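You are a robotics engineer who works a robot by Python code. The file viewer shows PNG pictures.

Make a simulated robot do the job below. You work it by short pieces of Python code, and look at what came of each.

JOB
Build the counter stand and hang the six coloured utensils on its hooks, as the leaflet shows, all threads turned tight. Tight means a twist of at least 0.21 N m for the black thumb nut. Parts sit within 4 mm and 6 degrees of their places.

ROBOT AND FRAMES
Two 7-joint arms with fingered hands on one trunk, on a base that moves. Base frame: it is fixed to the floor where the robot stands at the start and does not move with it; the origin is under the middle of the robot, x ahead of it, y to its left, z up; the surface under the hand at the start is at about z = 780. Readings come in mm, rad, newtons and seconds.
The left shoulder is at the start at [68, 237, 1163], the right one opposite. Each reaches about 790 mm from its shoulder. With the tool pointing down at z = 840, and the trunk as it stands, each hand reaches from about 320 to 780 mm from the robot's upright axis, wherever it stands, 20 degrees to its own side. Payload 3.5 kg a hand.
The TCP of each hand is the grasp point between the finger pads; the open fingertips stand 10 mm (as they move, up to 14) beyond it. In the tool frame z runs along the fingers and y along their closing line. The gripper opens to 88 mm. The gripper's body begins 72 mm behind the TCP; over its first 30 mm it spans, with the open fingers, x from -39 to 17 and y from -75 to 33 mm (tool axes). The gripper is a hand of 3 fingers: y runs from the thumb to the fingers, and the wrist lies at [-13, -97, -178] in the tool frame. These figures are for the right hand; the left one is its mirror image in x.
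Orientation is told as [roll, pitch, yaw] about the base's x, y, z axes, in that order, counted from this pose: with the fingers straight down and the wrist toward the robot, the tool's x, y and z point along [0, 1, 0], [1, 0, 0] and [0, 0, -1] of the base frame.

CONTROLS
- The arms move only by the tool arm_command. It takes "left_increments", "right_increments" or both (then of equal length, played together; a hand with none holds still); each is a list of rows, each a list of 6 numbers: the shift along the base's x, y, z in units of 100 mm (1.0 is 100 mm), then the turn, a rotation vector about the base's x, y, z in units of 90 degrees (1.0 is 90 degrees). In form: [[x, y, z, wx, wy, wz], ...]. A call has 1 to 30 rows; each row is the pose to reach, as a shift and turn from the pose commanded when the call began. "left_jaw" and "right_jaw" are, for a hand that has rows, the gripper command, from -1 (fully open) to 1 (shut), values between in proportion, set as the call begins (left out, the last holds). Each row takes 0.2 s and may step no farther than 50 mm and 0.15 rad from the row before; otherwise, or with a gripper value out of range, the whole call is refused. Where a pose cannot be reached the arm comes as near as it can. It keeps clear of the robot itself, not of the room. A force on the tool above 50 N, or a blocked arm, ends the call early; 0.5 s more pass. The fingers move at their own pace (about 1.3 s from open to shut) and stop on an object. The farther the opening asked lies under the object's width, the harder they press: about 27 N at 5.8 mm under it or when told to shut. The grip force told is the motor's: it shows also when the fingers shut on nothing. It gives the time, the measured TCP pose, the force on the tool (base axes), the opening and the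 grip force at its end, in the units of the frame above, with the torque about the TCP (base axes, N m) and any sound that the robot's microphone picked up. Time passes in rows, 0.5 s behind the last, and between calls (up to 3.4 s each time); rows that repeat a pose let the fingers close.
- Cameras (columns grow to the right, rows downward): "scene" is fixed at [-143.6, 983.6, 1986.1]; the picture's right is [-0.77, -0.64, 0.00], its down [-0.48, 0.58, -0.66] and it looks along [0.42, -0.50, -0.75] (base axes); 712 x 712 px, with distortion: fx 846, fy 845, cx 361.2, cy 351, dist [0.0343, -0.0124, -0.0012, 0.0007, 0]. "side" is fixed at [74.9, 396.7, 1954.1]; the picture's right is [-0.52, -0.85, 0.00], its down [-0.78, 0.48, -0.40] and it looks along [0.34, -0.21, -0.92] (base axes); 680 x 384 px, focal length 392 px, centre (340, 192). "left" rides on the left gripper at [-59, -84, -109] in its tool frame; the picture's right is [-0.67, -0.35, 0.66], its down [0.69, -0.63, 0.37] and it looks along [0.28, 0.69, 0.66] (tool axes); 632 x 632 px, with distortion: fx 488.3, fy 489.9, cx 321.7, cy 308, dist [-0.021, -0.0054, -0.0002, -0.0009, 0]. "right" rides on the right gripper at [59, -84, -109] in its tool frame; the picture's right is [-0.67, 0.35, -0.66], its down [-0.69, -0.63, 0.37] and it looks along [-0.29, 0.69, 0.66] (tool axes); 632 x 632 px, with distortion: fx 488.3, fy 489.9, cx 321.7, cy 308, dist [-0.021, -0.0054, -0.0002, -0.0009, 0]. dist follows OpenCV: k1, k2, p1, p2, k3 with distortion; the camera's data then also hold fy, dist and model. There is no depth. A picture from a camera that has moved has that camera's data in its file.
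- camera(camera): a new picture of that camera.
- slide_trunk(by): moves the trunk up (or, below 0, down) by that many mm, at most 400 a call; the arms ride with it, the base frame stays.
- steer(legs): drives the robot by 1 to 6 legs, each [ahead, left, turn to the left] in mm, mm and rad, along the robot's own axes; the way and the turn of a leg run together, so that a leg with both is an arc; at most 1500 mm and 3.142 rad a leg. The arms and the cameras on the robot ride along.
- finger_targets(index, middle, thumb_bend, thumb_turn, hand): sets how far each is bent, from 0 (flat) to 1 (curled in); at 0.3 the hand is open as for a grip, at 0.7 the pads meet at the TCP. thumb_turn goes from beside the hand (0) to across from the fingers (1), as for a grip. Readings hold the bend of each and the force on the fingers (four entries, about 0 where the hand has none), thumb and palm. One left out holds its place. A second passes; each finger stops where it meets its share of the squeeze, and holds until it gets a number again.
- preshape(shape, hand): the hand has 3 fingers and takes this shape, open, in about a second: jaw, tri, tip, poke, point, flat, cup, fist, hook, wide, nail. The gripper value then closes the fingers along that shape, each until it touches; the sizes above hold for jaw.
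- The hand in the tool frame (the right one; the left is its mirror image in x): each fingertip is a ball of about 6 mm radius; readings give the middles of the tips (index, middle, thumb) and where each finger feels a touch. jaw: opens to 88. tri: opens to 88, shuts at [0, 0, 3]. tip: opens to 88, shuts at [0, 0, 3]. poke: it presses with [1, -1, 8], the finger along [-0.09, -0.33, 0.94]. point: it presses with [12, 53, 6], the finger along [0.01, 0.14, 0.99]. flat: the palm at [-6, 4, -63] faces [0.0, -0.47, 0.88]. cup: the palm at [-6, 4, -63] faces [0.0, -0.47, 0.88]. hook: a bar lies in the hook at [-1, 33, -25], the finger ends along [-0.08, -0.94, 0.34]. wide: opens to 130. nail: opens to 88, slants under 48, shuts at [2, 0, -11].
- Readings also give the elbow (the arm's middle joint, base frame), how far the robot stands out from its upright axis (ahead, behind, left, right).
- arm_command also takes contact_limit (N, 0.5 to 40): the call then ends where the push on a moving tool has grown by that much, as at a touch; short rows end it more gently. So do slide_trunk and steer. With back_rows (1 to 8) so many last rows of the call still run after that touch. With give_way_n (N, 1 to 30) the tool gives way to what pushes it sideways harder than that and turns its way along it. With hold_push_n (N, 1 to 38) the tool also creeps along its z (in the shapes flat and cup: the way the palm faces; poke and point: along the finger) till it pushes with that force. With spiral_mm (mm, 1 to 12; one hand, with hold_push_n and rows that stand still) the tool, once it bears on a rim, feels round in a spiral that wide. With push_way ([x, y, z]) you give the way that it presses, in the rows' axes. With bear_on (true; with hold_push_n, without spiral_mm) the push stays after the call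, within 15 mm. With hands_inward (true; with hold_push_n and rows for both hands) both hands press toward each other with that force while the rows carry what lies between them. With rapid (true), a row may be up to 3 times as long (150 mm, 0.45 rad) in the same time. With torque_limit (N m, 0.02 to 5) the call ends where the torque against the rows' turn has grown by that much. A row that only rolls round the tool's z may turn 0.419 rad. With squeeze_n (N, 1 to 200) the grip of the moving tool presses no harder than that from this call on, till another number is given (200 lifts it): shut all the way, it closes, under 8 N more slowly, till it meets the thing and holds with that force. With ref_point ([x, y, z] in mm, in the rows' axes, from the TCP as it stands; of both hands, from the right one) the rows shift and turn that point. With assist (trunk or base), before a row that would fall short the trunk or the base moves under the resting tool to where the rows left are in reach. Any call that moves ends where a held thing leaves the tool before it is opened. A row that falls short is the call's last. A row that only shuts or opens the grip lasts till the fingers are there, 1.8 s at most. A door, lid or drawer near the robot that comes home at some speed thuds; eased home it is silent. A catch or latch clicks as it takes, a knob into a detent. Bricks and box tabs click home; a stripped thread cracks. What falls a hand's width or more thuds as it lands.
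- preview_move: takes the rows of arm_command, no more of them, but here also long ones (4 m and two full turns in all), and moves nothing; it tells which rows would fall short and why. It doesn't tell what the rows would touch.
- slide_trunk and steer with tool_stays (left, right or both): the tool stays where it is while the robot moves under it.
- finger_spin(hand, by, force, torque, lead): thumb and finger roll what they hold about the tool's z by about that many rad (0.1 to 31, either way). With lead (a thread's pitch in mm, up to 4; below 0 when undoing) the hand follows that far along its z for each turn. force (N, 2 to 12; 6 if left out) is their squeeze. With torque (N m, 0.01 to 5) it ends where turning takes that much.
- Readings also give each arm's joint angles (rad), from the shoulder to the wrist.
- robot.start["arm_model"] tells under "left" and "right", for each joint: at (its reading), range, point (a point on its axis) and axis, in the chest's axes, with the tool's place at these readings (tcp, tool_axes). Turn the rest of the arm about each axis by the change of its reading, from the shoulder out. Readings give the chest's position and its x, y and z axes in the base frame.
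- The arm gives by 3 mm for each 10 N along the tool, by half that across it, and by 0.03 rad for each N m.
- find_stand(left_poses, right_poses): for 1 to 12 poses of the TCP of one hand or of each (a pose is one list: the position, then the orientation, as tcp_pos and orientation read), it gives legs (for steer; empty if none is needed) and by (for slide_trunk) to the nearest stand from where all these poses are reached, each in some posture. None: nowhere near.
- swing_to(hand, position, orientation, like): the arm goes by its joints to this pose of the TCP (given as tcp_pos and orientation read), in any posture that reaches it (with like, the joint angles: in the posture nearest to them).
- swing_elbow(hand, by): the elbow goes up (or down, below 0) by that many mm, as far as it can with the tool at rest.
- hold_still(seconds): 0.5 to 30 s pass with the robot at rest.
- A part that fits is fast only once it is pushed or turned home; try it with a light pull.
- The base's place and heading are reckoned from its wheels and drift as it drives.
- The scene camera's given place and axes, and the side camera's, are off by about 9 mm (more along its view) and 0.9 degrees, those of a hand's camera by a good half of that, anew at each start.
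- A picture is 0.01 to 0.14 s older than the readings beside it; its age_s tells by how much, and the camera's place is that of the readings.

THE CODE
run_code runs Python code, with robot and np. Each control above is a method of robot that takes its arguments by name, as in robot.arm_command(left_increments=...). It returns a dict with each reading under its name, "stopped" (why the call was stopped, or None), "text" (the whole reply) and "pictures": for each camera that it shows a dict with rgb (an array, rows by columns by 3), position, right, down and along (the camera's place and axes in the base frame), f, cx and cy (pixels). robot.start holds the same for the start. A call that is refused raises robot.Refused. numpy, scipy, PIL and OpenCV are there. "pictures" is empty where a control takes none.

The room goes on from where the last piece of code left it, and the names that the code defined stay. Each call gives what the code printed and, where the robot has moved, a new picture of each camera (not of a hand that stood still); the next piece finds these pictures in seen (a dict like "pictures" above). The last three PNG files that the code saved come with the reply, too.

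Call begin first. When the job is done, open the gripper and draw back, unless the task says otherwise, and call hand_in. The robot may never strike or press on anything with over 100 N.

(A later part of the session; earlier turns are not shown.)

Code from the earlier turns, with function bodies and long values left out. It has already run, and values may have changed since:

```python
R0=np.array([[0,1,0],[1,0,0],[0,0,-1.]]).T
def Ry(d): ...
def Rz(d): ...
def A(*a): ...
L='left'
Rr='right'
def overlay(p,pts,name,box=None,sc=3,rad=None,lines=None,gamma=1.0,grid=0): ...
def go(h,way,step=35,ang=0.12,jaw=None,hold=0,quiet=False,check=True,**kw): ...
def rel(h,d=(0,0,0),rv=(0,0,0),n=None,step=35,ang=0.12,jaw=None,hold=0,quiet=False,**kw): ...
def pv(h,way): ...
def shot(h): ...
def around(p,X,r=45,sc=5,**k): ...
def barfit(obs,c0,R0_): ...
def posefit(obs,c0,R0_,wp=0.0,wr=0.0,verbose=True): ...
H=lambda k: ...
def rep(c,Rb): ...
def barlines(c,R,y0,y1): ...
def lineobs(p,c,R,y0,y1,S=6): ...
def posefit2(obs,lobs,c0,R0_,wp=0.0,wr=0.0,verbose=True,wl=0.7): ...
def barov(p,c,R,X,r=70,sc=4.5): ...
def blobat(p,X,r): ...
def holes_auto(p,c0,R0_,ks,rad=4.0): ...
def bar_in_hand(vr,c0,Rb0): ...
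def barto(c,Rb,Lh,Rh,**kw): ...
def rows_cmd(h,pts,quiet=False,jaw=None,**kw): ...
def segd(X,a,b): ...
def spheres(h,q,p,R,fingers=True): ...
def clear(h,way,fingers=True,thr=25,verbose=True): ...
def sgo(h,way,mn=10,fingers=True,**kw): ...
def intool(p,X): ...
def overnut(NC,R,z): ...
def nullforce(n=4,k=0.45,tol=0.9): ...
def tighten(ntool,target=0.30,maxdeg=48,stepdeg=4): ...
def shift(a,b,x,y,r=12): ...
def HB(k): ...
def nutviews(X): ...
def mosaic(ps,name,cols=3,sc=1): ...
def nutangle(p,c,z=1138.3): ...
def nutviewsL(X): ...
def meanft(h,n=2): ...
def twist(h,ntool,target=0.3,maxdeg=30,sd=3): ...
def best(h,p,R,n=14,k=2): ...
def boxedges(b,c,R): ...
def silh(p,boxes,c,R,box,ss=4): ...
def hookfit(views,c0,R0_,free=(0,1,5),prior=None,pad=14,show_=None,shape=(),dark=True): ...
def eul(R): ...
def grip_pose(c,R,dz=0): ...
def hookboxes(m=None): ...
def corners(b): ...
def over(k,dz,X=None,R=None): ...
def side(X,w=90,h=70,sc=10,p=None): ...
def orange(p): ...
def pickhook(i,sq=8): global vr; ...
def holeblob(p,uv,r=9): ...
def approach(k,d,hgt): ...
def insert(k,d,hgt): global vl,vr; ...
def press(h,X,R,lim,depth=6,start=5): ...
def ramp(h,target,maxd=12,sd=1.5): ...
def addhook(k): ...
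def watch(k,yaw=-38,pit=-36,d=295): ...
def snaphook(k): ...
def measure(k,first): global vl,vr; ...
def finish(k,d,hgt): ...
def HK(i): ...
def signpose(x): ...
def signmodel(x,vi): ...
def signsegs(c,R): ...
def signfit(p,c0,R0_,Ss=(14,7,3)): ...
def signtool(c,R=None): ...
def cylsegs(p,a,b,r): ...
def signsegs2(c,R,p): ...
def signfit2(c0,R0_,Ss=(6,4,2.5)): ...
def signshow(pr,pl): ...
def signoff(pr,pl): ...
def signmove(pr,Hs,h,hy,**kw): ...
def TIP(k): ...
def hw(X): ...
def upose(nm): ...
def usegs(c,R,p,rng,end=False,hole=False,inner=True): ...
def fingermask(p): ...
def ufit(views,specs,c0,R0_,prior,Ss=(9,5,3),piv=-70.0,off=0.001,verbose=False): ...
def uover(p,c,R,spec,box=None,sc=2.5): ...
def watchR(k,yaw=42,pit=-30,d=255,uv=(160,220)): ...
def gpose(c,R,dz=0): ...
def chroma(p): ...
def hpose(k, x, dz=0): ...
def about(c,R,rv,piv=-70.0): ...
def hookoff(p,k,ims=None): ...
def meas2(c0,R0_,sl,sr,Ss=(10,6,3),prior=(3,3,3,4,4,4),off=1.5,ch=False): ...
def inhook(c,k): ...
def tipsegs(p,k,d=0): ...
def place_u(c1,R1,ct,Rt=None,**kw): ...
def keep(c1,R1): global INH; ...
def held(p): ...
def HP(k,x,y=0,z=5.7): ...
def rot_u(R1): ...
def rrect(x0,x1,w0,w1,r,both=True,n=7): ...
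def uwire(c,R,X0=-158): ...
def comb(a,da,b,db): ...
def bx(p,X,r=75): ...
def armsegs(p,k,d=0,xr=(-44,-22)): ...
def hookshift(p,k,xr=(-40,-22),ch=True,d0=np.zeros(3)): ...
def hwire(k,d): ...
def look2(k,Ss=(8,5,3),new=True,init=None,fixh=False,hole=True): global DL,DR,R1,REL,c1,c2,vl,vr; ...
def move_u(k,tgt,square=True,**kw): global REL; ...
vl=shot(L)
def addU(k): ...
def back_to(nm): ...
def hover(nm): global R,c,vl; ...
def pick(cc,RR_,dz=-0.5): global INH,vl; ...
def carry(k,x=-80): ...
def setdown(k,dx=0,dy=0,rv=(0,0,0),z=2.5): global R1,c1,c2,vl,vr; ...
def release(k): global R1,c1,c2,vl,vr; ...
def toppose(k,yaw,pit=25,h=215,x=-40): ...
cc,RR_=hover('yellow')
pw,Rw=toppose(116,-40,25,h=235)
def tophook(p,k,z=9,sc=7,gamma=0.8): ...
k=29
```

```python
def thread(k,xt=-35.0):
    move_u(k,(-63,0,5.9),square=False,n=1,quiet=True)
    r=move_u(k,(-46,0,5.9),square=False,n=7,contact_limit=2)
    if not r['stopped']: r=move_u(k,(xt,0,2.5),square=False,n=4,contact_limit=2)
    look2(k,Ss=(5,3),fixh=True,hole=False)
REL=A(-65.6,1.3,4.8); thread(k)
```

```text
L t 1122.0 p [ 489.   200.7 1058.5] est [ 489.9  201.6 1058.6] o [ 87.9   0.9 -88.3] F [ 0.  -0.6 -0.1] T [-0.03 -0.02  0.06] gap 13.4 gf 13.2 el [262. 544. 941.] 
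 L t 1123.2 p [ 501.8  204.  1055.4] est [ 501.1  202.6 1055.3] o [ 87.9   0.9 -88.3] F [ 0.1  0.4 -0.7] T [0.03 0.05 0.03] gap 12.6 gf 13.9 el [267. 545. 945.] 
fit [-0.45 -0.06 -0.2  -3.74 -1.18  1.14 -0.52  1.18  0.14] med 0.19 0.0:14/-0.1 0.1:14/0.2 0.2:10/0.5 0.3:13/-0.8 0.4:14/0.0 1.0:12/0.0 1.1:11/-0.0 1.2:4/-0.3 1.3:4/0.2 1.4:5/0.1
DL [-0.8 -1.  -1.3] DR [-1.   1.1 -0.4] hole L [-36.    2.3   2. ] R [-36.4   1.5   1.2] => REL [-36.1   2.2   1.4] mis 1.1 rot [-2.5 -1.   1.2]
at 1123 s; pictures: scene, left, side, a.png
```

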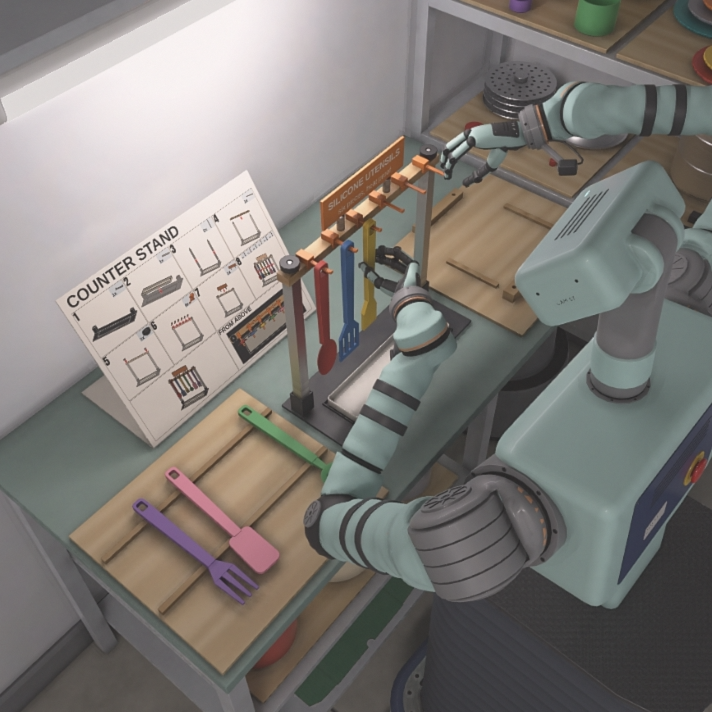

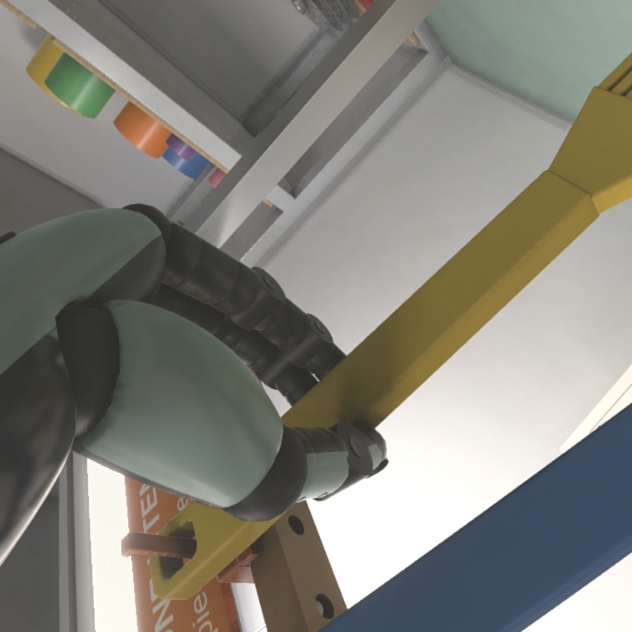

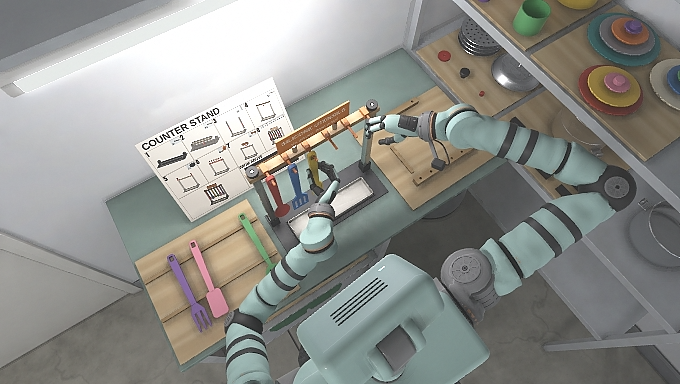

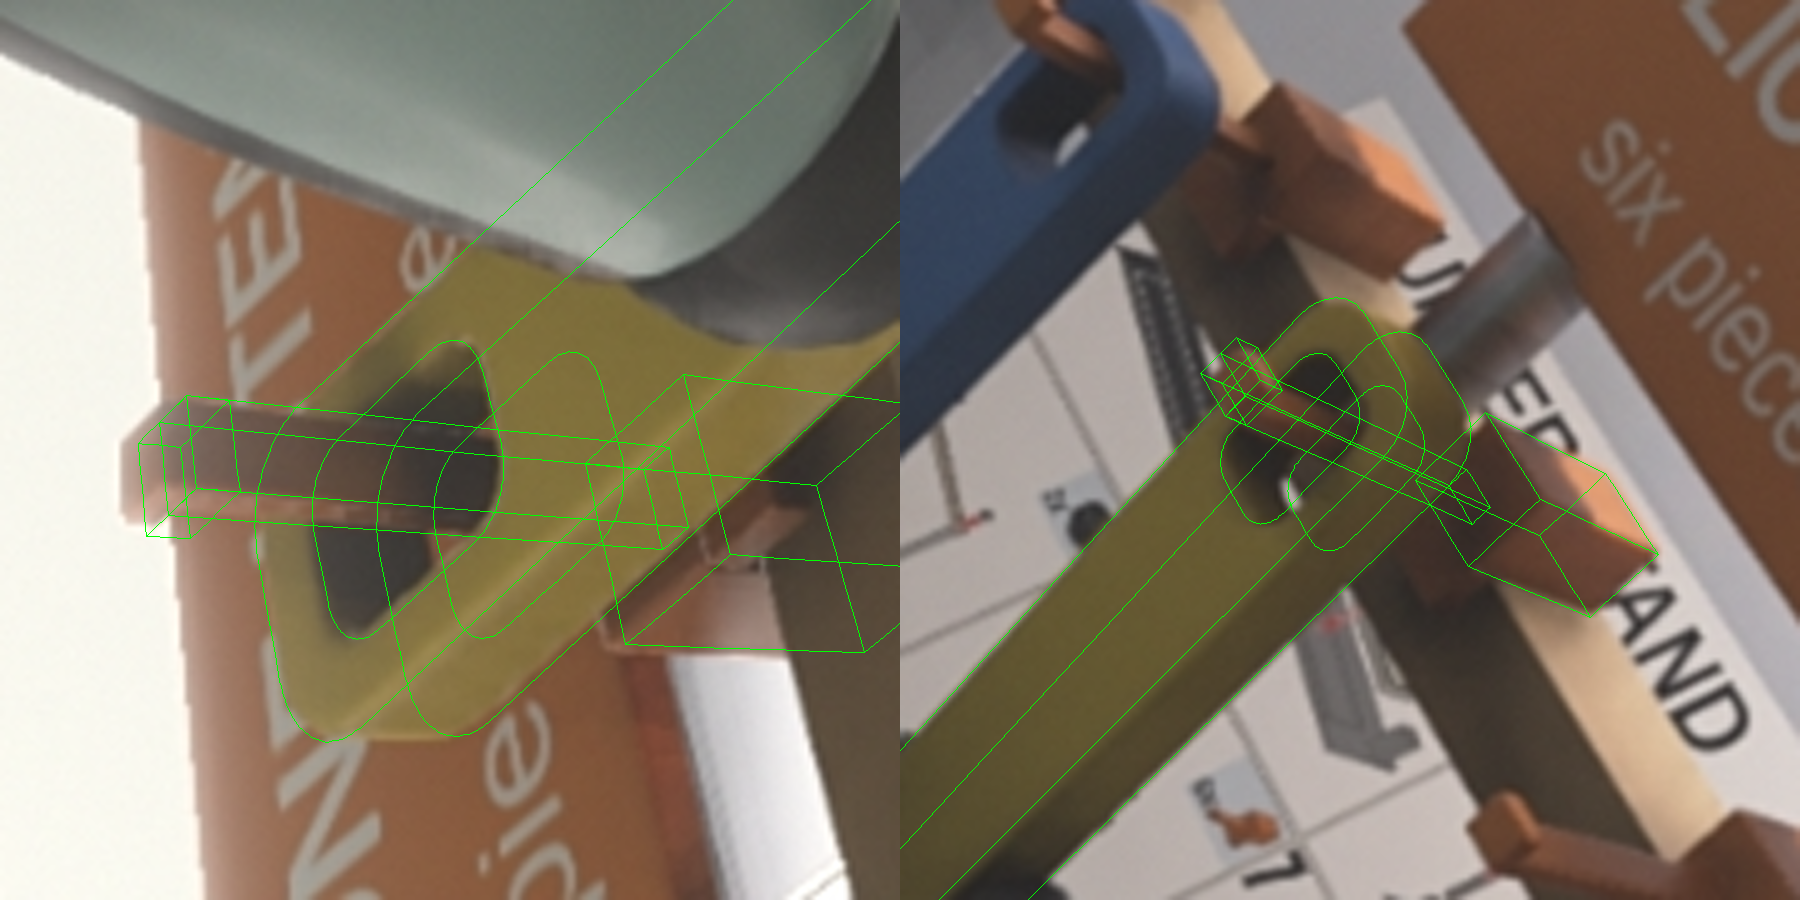

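```python
setdown(k,dx=0.8,dy=-1.9,rv=(0,0.7,-1.0),z=1.8)
```

```text
L t 1124.0 p [ 501.8  201.6 1051.4] est [ 501.3  201.8 1052. ] o [ 87.4   1.6 -88.3] F [ 0.6  0.2 -0.4] T [ 0.02 -0.04  0.  ] gap 12.6 gf 14.5 el [267. 545. 945.] 
 L t 1125.2 p [ 500.4  201.8 1051.3] est [ 500.4  201.8 1051.3] o [ 87.3   1.6 -88.3] F [-0.1  0.5  0.9] T [-0.01 -0.03 -0.02] gap 12.6 gf 14.6 el [266. 544. 946.] STOP: stopped in row 4 (left hand): the force on the tool changed by as much as was asked; the commanded pose now lies on the row's line, as far along as th
F [-0.4   0.55  1.1 ]
fit [ 0.78  0.13  0.03 -0.78  0.08  0.38 -0.35  0.1  -0.53] med 0.18 0.0:14/-0.1 0.1:14/0.2 0.2:10/0.4 0.3:12/-0.5 0.4:11/-0.0 1.0:12/0.1 1.1:12/-0.0 1.2:5/-0.3 1.3:4/0.3 1.4:10/-0.0
DL [-0.8 -1.  -1.3] DR [-1.   1.1 -0.4] hole L [-35.9   0.9  -0.8] R [-36.2  -1.   -2.3] => REL [-35.8   0.3  -1.8] mis 2.3 rot [-3.3 -0.2  0.8]
at 1126 s; pictures: scene, left, side, a.png
```

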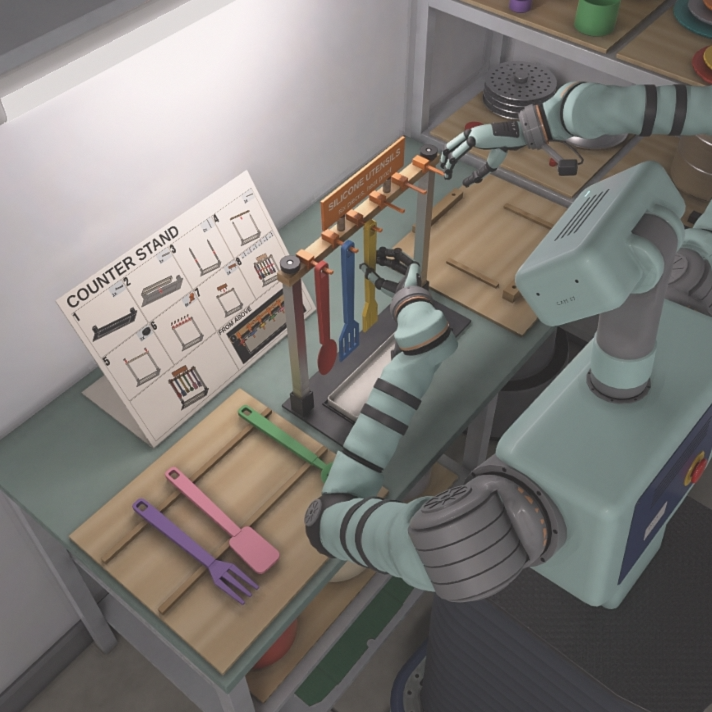

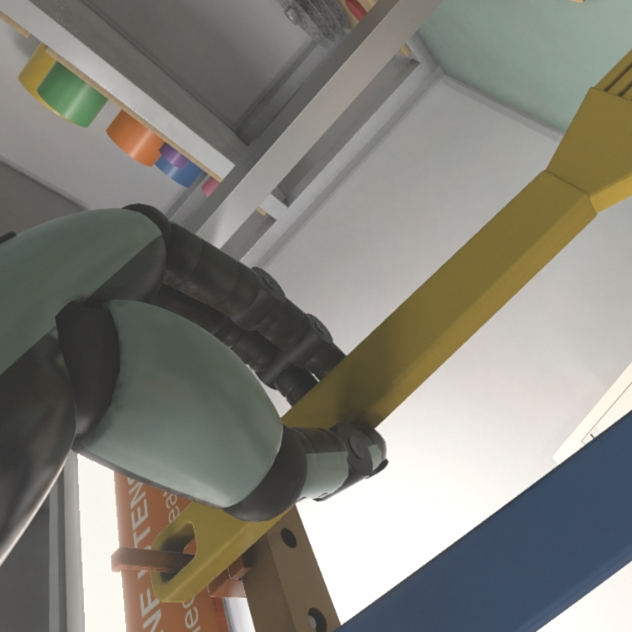

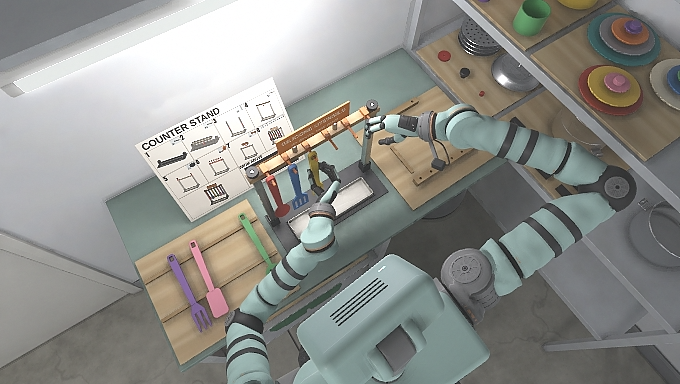

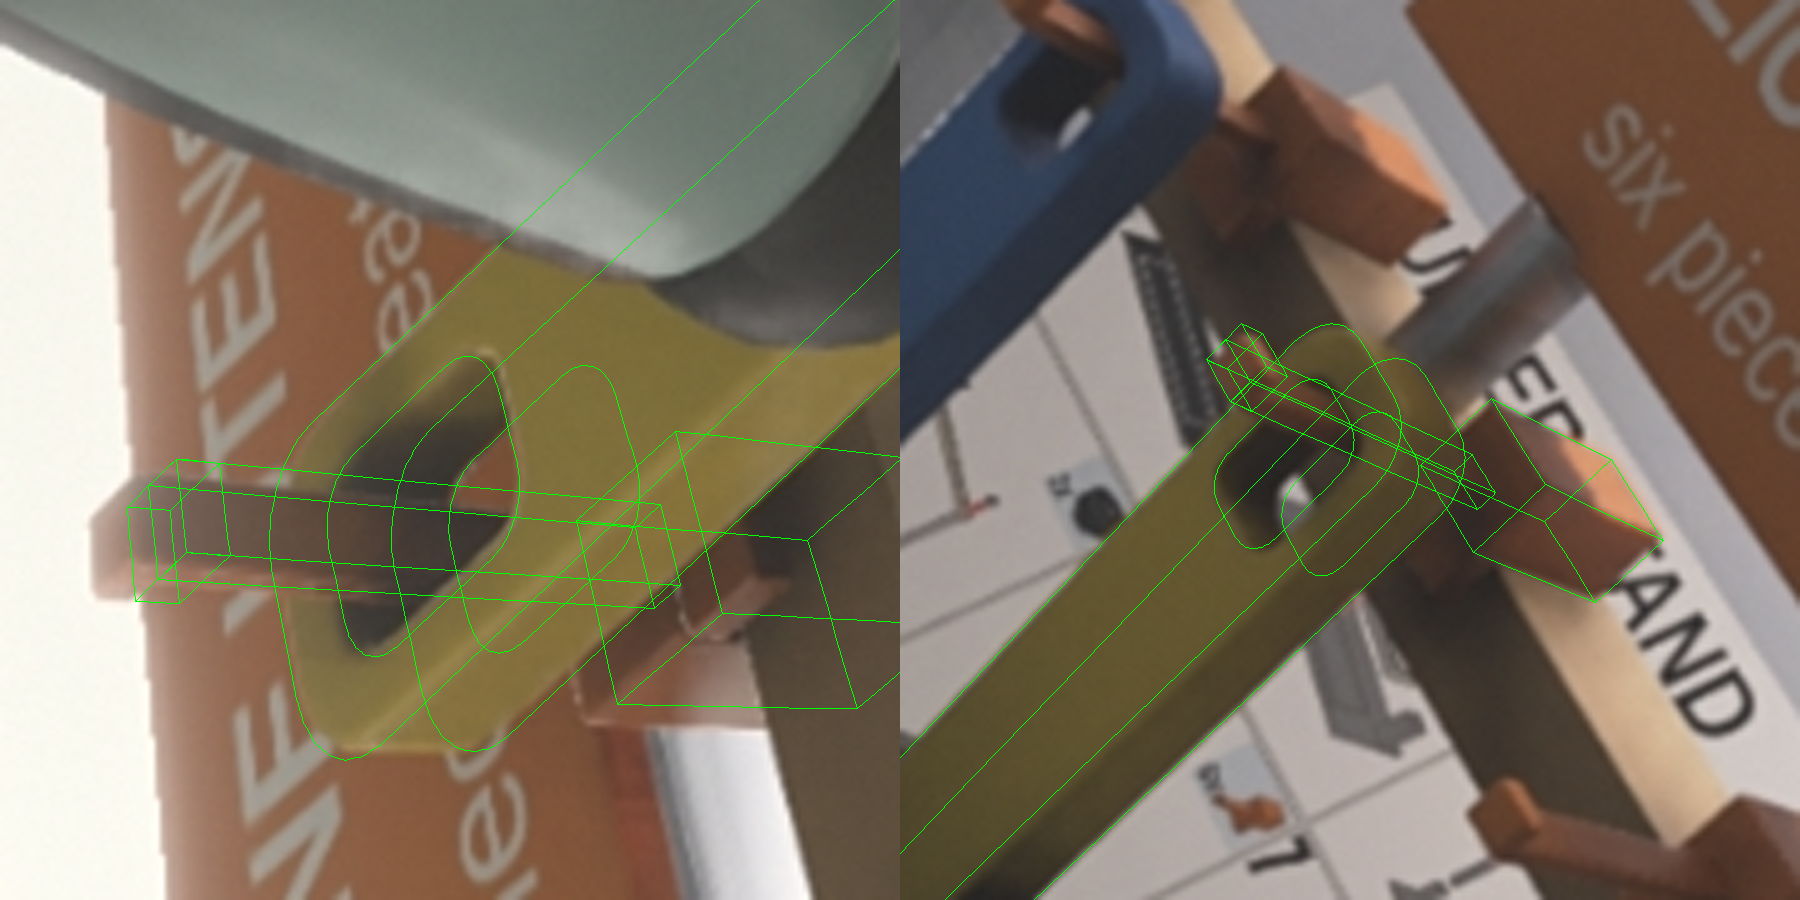

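```python
release(k)
w=back_to('green'); print(pv(L,w)); print(clear(L,w,thr=40))
c,R=upose('green'); print(clear(L,w+[gpose(c,R,0)],thr=40))
```

```text
L t 1130.4 p [ 468.5  201.6 1052.4] est [ 468.4  200.7 1052.1] o [ 87.3   1.6 -88.3] F [ 0.  -0.1 -0.3] T [0. 0. 0.] gap 34.0 gf 0.0 el [250. 539. 934.] 
still L t 1132.4 p [ 468.6  201.5 1052.5] est [ 468.4  200.7 1052.1] o [ 87.3   1.6 -88.3] F [-0.1  0.1 -0.4] T [ 0.02 -0.02  0.  ] gap 34.0 gf 0.1 el [250. 539. 934.] 
fit [ 0.11 -0.24 -0.93 -3.89  0.01 -0.03  0.08  0.09  0.15] med 0.08 0.0:14/-0.0 0.1:14/0.1 0.2:4/0.3 0.3:9/-0.8 0.4:10/-0.0 1.0:5/-0.2 1.1:2/0.4 1.2:13/-0.0 1.3:13/-0.0 1.4:12/-0.0
hung [-33.5   0.7  -1.4] [-33.3  -1.3  -2.2] [-3.9  0.  -0. ]
every row is in reach
left fingertips at the last pose, as now bent (base frame): [[514.0, 400.0, 832.0], [528.0, 400.0, 832.0], [518.0, 449.0, 832.0]]
   clear left {'postL': (13, 'fing', [518.0, 425.0, 895.0]), 'u145': (29, 'tip', [448.0, 350.0, 1018.0]), 'uh145': (34, 'fing', [518.0, 425.0, 895.0]), 'u87': (35, 'tip', [445.0, 287.0, 1032.0]), 'u29': (37, 'tip', [445.0, 222.0, 1042.0])}
13
   clear left {'postL': (13, 'fing', [518.0, 425.0, 895.0]), 'u145': (29, 'tip', [448.0, 350.0, 1018.0]), 'uh145': (34, 'fing', [518.0, 425.0, 895.0]), 'u87': (35, 'tip', [445.0, 287.0, 1032.0]), 'u29': (37, 'tip', [445.0, 222.0, 1042.0]), 'table': (30, 'palm', [518.0, 425.0, 805.0])}
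13
at 1132 s; pictures: scene, left, side, b.png
```

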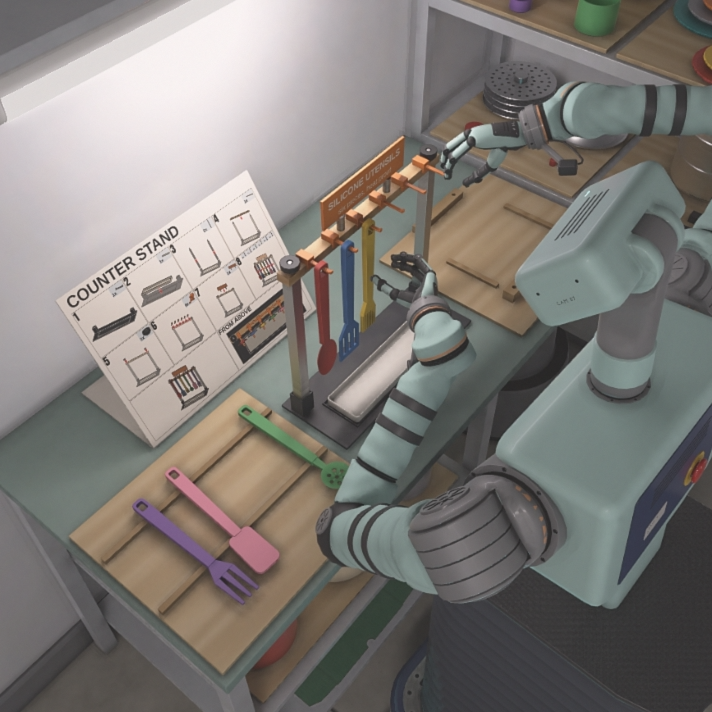

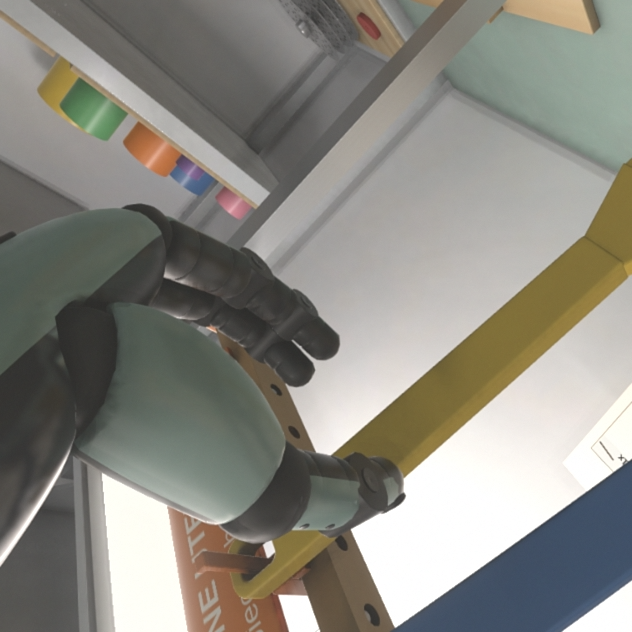

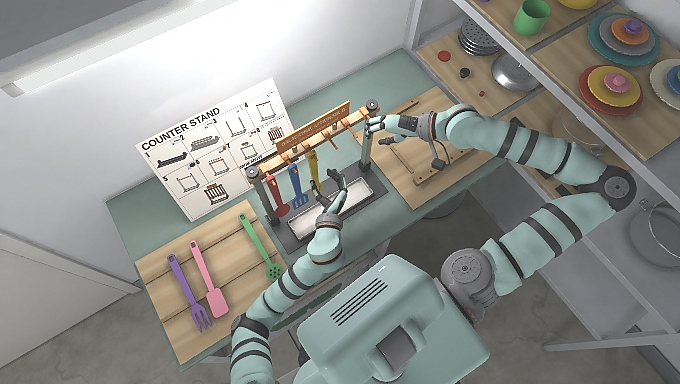

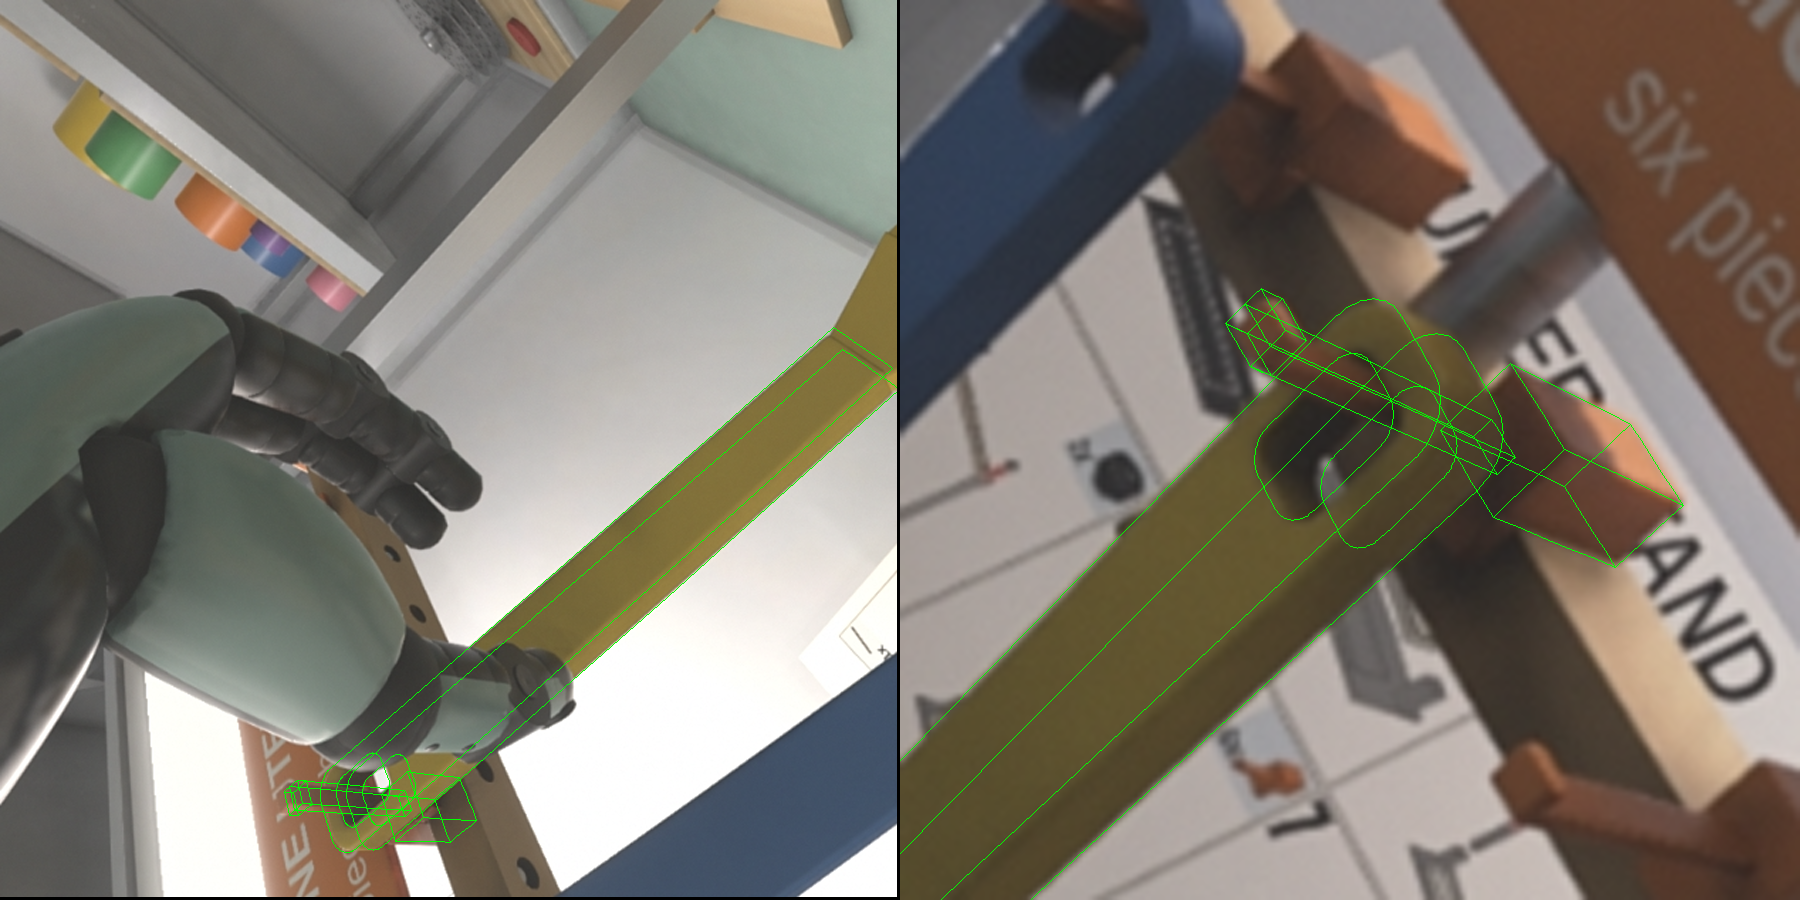

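```python
watchR(-29)
def hover(nm,side_=0):
    global vl,c,R
    w=back_to(nm)
    if side_:
        pg,Rg=w[-1]; w[-2]=(w[-2][0]+A(0,side_,0),Rg); w[-1]=(pg+A(0,side_,0),Rg)
    sgo(L,w,mn=15)
    if side_: go(L,(pg,Rg),step=5,contact_limit=2)
    vl=shot(L); c,R=upose(nm); fingermask(vl); spec=dict(rng=[(-150,-92),(-20,6)],end=True)
    (cc,RR_),=ufit([chroma(vl)],[spec],c,R,[2,3,0.01,0.01,0.01,2],verbose=True)
    print('shift of grip point',(cc+RR_@A(-70.5,0,0)-c-R@A(-70.5,0,0)).round(1),'yaw',eul(R)[2].round(1),'->',eul(RR_)[2].round(1))
    overlay(vl,[],'a.png',box=(0,0,632,632),sc=1.8,lines=uwire(cc,RR_))
    return cc,RR_
cc,RR_=hover('green',25)
```

```text
R t 1134.4 p [ 444.3    6.5 1168.6] est [ 444.2    7.3 1168.5] o [ -0.2 -30.1  42.2] F [ 0.1 -0.1  0.1] T [-0.01 -0.02  0.04] gap 22.7 gf 0.0 el [  45. -194. 1286.] 
 L t 1139.9 p [518.3 449.7 835. ] est [517.7 449.6 835.3] o [  0.2  -0.1 -89. ] F [ 0.5 -0.2  0.7] T [ 0.03  0.05 -0.01] gap 35.7 gf 0.0 el [ 309.  721. 1097.] 
 L t 1141.6 p [518.6 424.6 835.6] est [517.8 424.6 835.4] o [  0.3  -0.1 -89. ] F [-0.1  0.2 -0.1] T [-0.01 -0.02  0.03] gap 35.7 gf 0.0 el [ 319.  710. 1095.] 
fit [-0.54  0.85  0.   -0.    0.    0.39  0.    0.    0.  ] med 0.06 0.0:14/0.0 0.1:2/-1.4 0.3:14/-0.0 0.4:14/0.0
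shift of grip point [-0.6  0.8  0. ] yaw 1.3 -> 1.7
at 1142 s; pictures: scene, right, left, side, a.png
```

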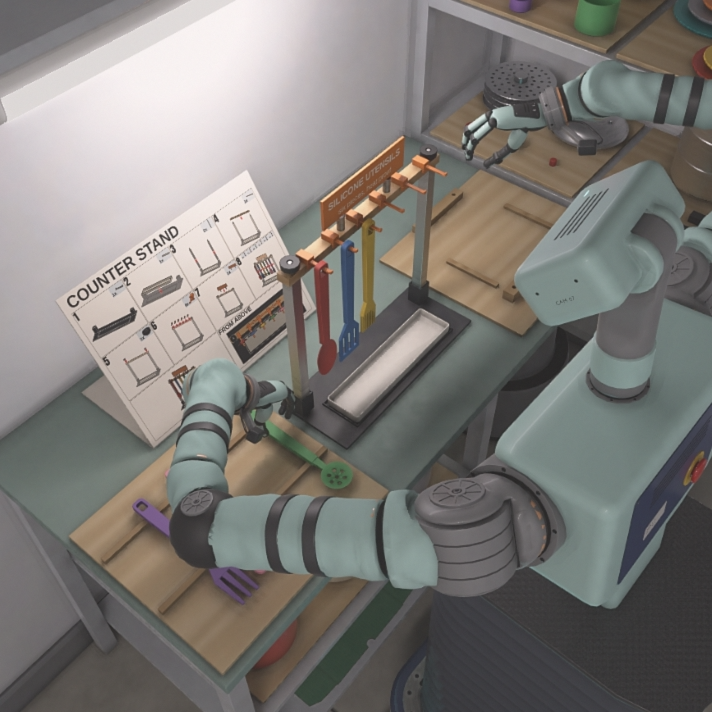

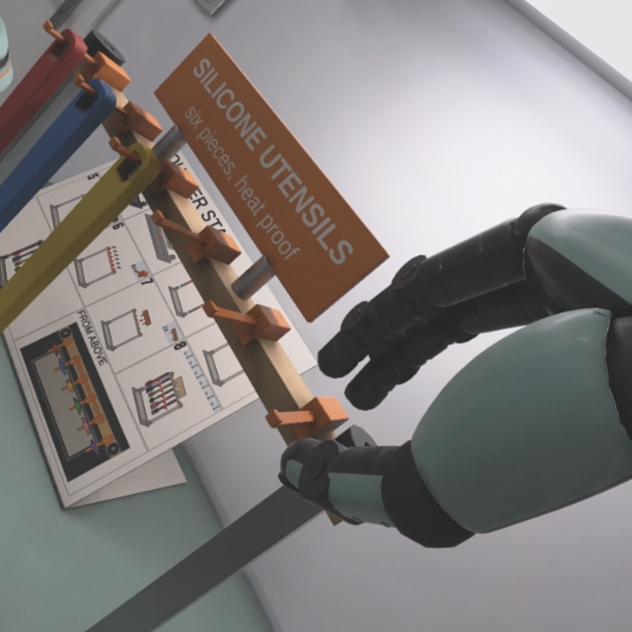

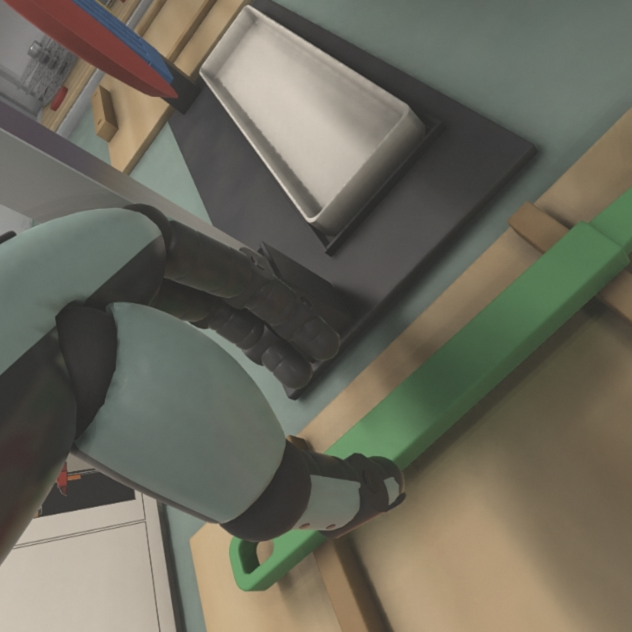

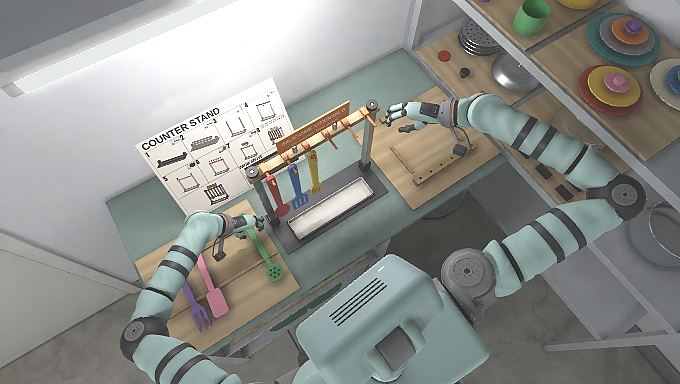

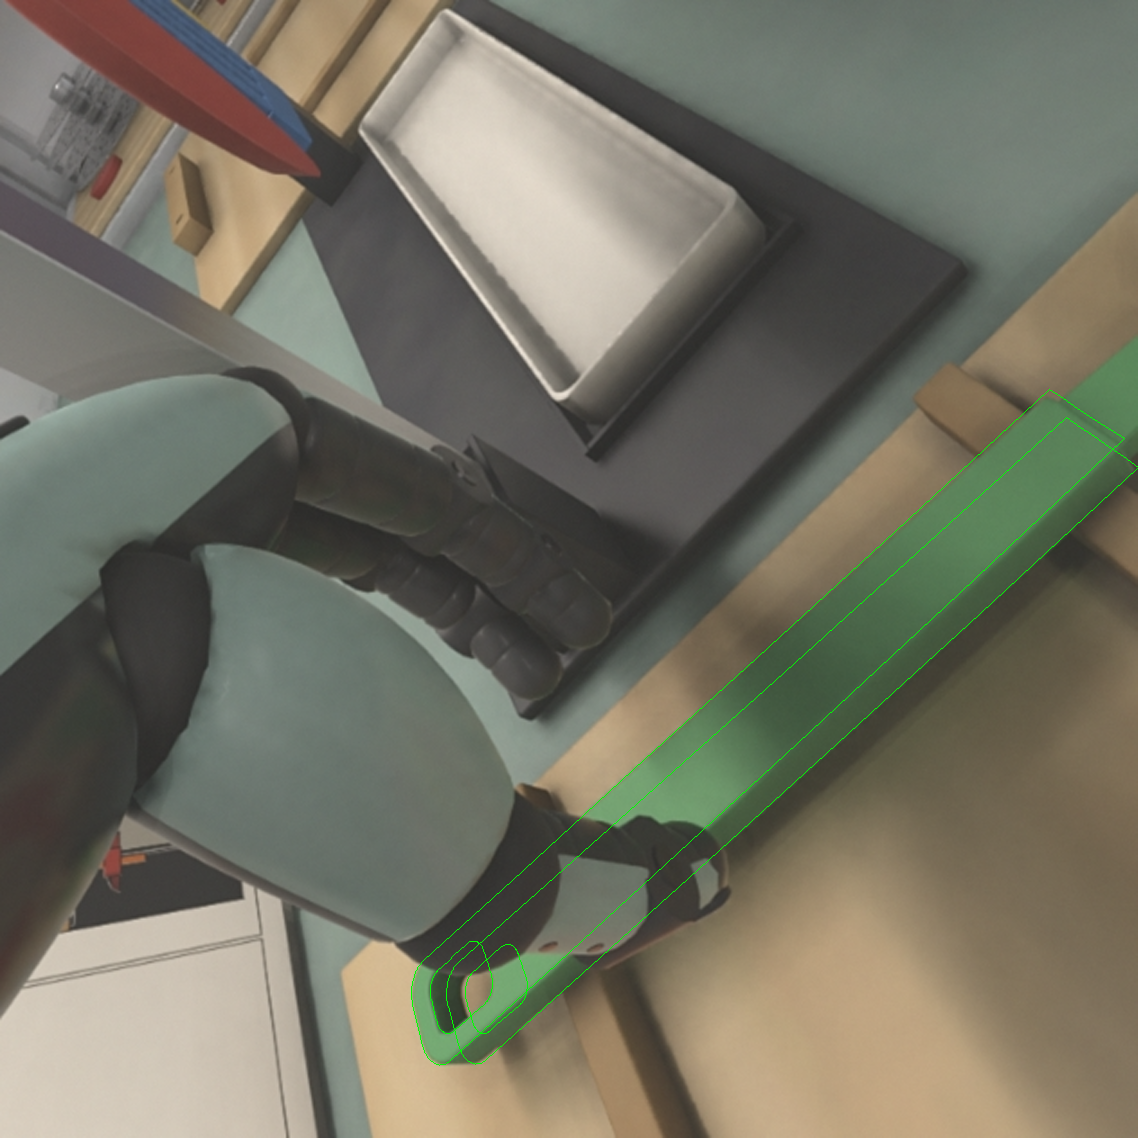

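```python
pg,Rg=gpose(cc,RR_,10); r=go(L,(pg,Rg),step=5,contact_limit=2)
assert not r['stopped']
pick(cc,RR_)
```

```text
L t 1143.1 p [518.  424.9 817.2] est [517.2 425.3 815.9] o [  0.3   0.  -88.4] F [0.2 0.2 0.1] T [ 0.04 -0.03 -0.02] gap 35.7 gf 0.0 el [ 316.  703. 1081.] 
 L t 1144.6 p [516.6 424.2 804.4] est [516.9 424.7 804.8] o [  0.3   0.  -88.5] F [ 0.5  0.  -0.2] T [0.   0.05 0.03] gap 35.7 gf 0.1 el [ 314.  701. 1075.] 
 L t 1146.6 p [516.5 424.1 804.2] est [516.8 424.6 804.6] o [  0.2   0.  -88.5] F [-0.4 -0.1 -0.8] T [ 0.   -0.02  0.02] gap 13.9 gf 14.2 el [ 318.  698. 1077.] 
   tips [[-5.4, 12.3, 3.5], [9.5, 13.8, 3.2], [-0.3, -13.1, 3.6]] ff [7.9, 5.2, 0.0, 0.1, 13.1, 0.1] bend [0.64, 0.63, 0.64, 1.0]
 L t 1147.7 p [516.8 424.6 828.9] est [516.8 424.6 828.7] o [  0.3   0.  -88.4] F [ 0.1 -0.2 -0.3] T [-0.04 -0.03  0.01] gap 13.9 gf 13.9 el [ 317.  705. 1090.] 
   tips [[-5.4, 12.3, 3.5], [9.5, 13.8, 3.2], [-0.3, -13.1, 3.6]] ff [7.8, 5.3, 0.0, 0.1, 13.1, 0.0] bend [0.63, 0.63, 0.65, 1.0]
at 1148 s; pictures: scene, left, side, a.png
```

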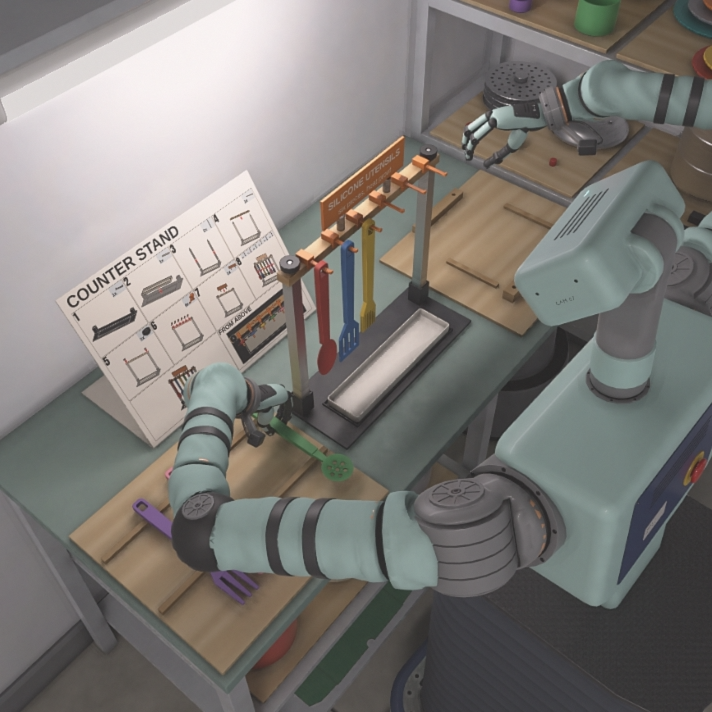

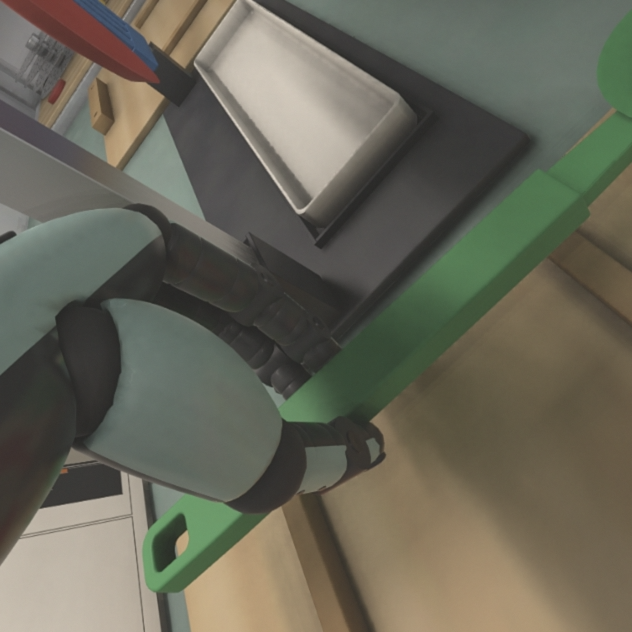

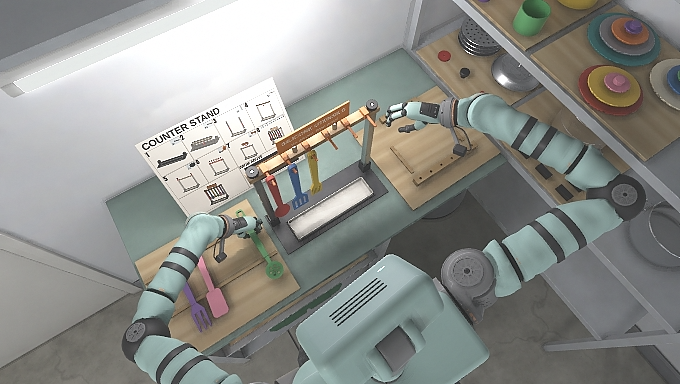

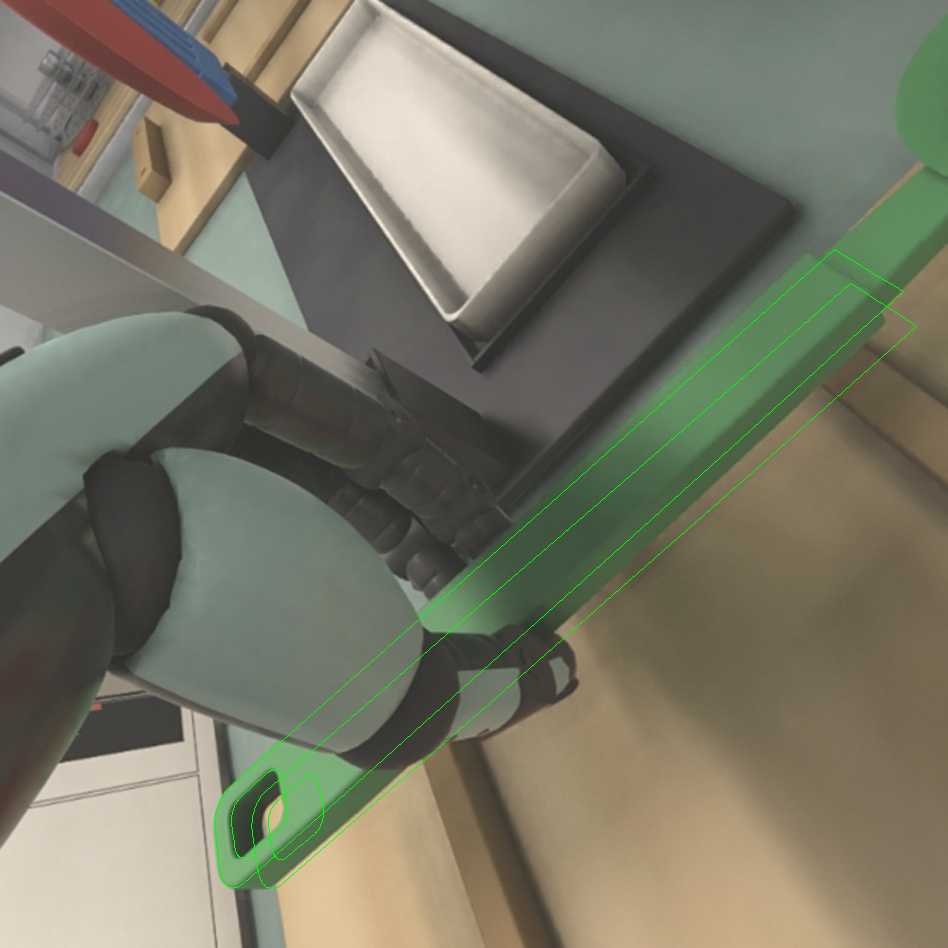

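```python
rel(L,(0,45,20),n=3,quiet=True)
k=-29; carry(k)
DL=A(-1.2,-0.5,-0.5); DR=A(-1,1.0,0.3)
look2(k,Ss=(12,7,4,3))
```

```text
L t 1156.5 p [ 459.8  142.8 1057.1] est [ 458.9  143.6 1058.4] o [ 90.   -0.2 -87.7] F [0.4 0.5 0.3] T [-0.01  0.02  0.  ] gap 13.7 gf 13.6 el [262. 496. 951.] 
   tips [[-5.4, 12.3, 3.5], [8.7, 14.0, 3.3], [0.0, -13.5, 3.5]] ff [8.7, 5.1, 0.0, 0.0, 13.9, 0.0] bend [0.64, 0.63, 0.64, 1.0]
fit [ 1.22 -2.11 -0.26  1.49  2.56  0.68 -0.83  0.67  0.9 ] med 0.24 0.0:14/-0.1 0.1:14/0.2 0.2:8/0.2 0.3:8/-0.8 0.4:14/0.0 0.5:14/0.3 0.6:14/0.0 1.1:14/-0.0 1.4:13/-0.0 1.5:7/0.1
DL [-1.2 -0.2 -0.8] DR [-1.   1.1  0.1] hole L [-80.5  -0.4   6. ] R [-81.5  -1.    5.9] => REL [-80.9  -0.2   5.6] mis 0.1 rot [ 1.4 -0.4  0.9]
at 1157 s; pictures: scene, left, side, a.png
```

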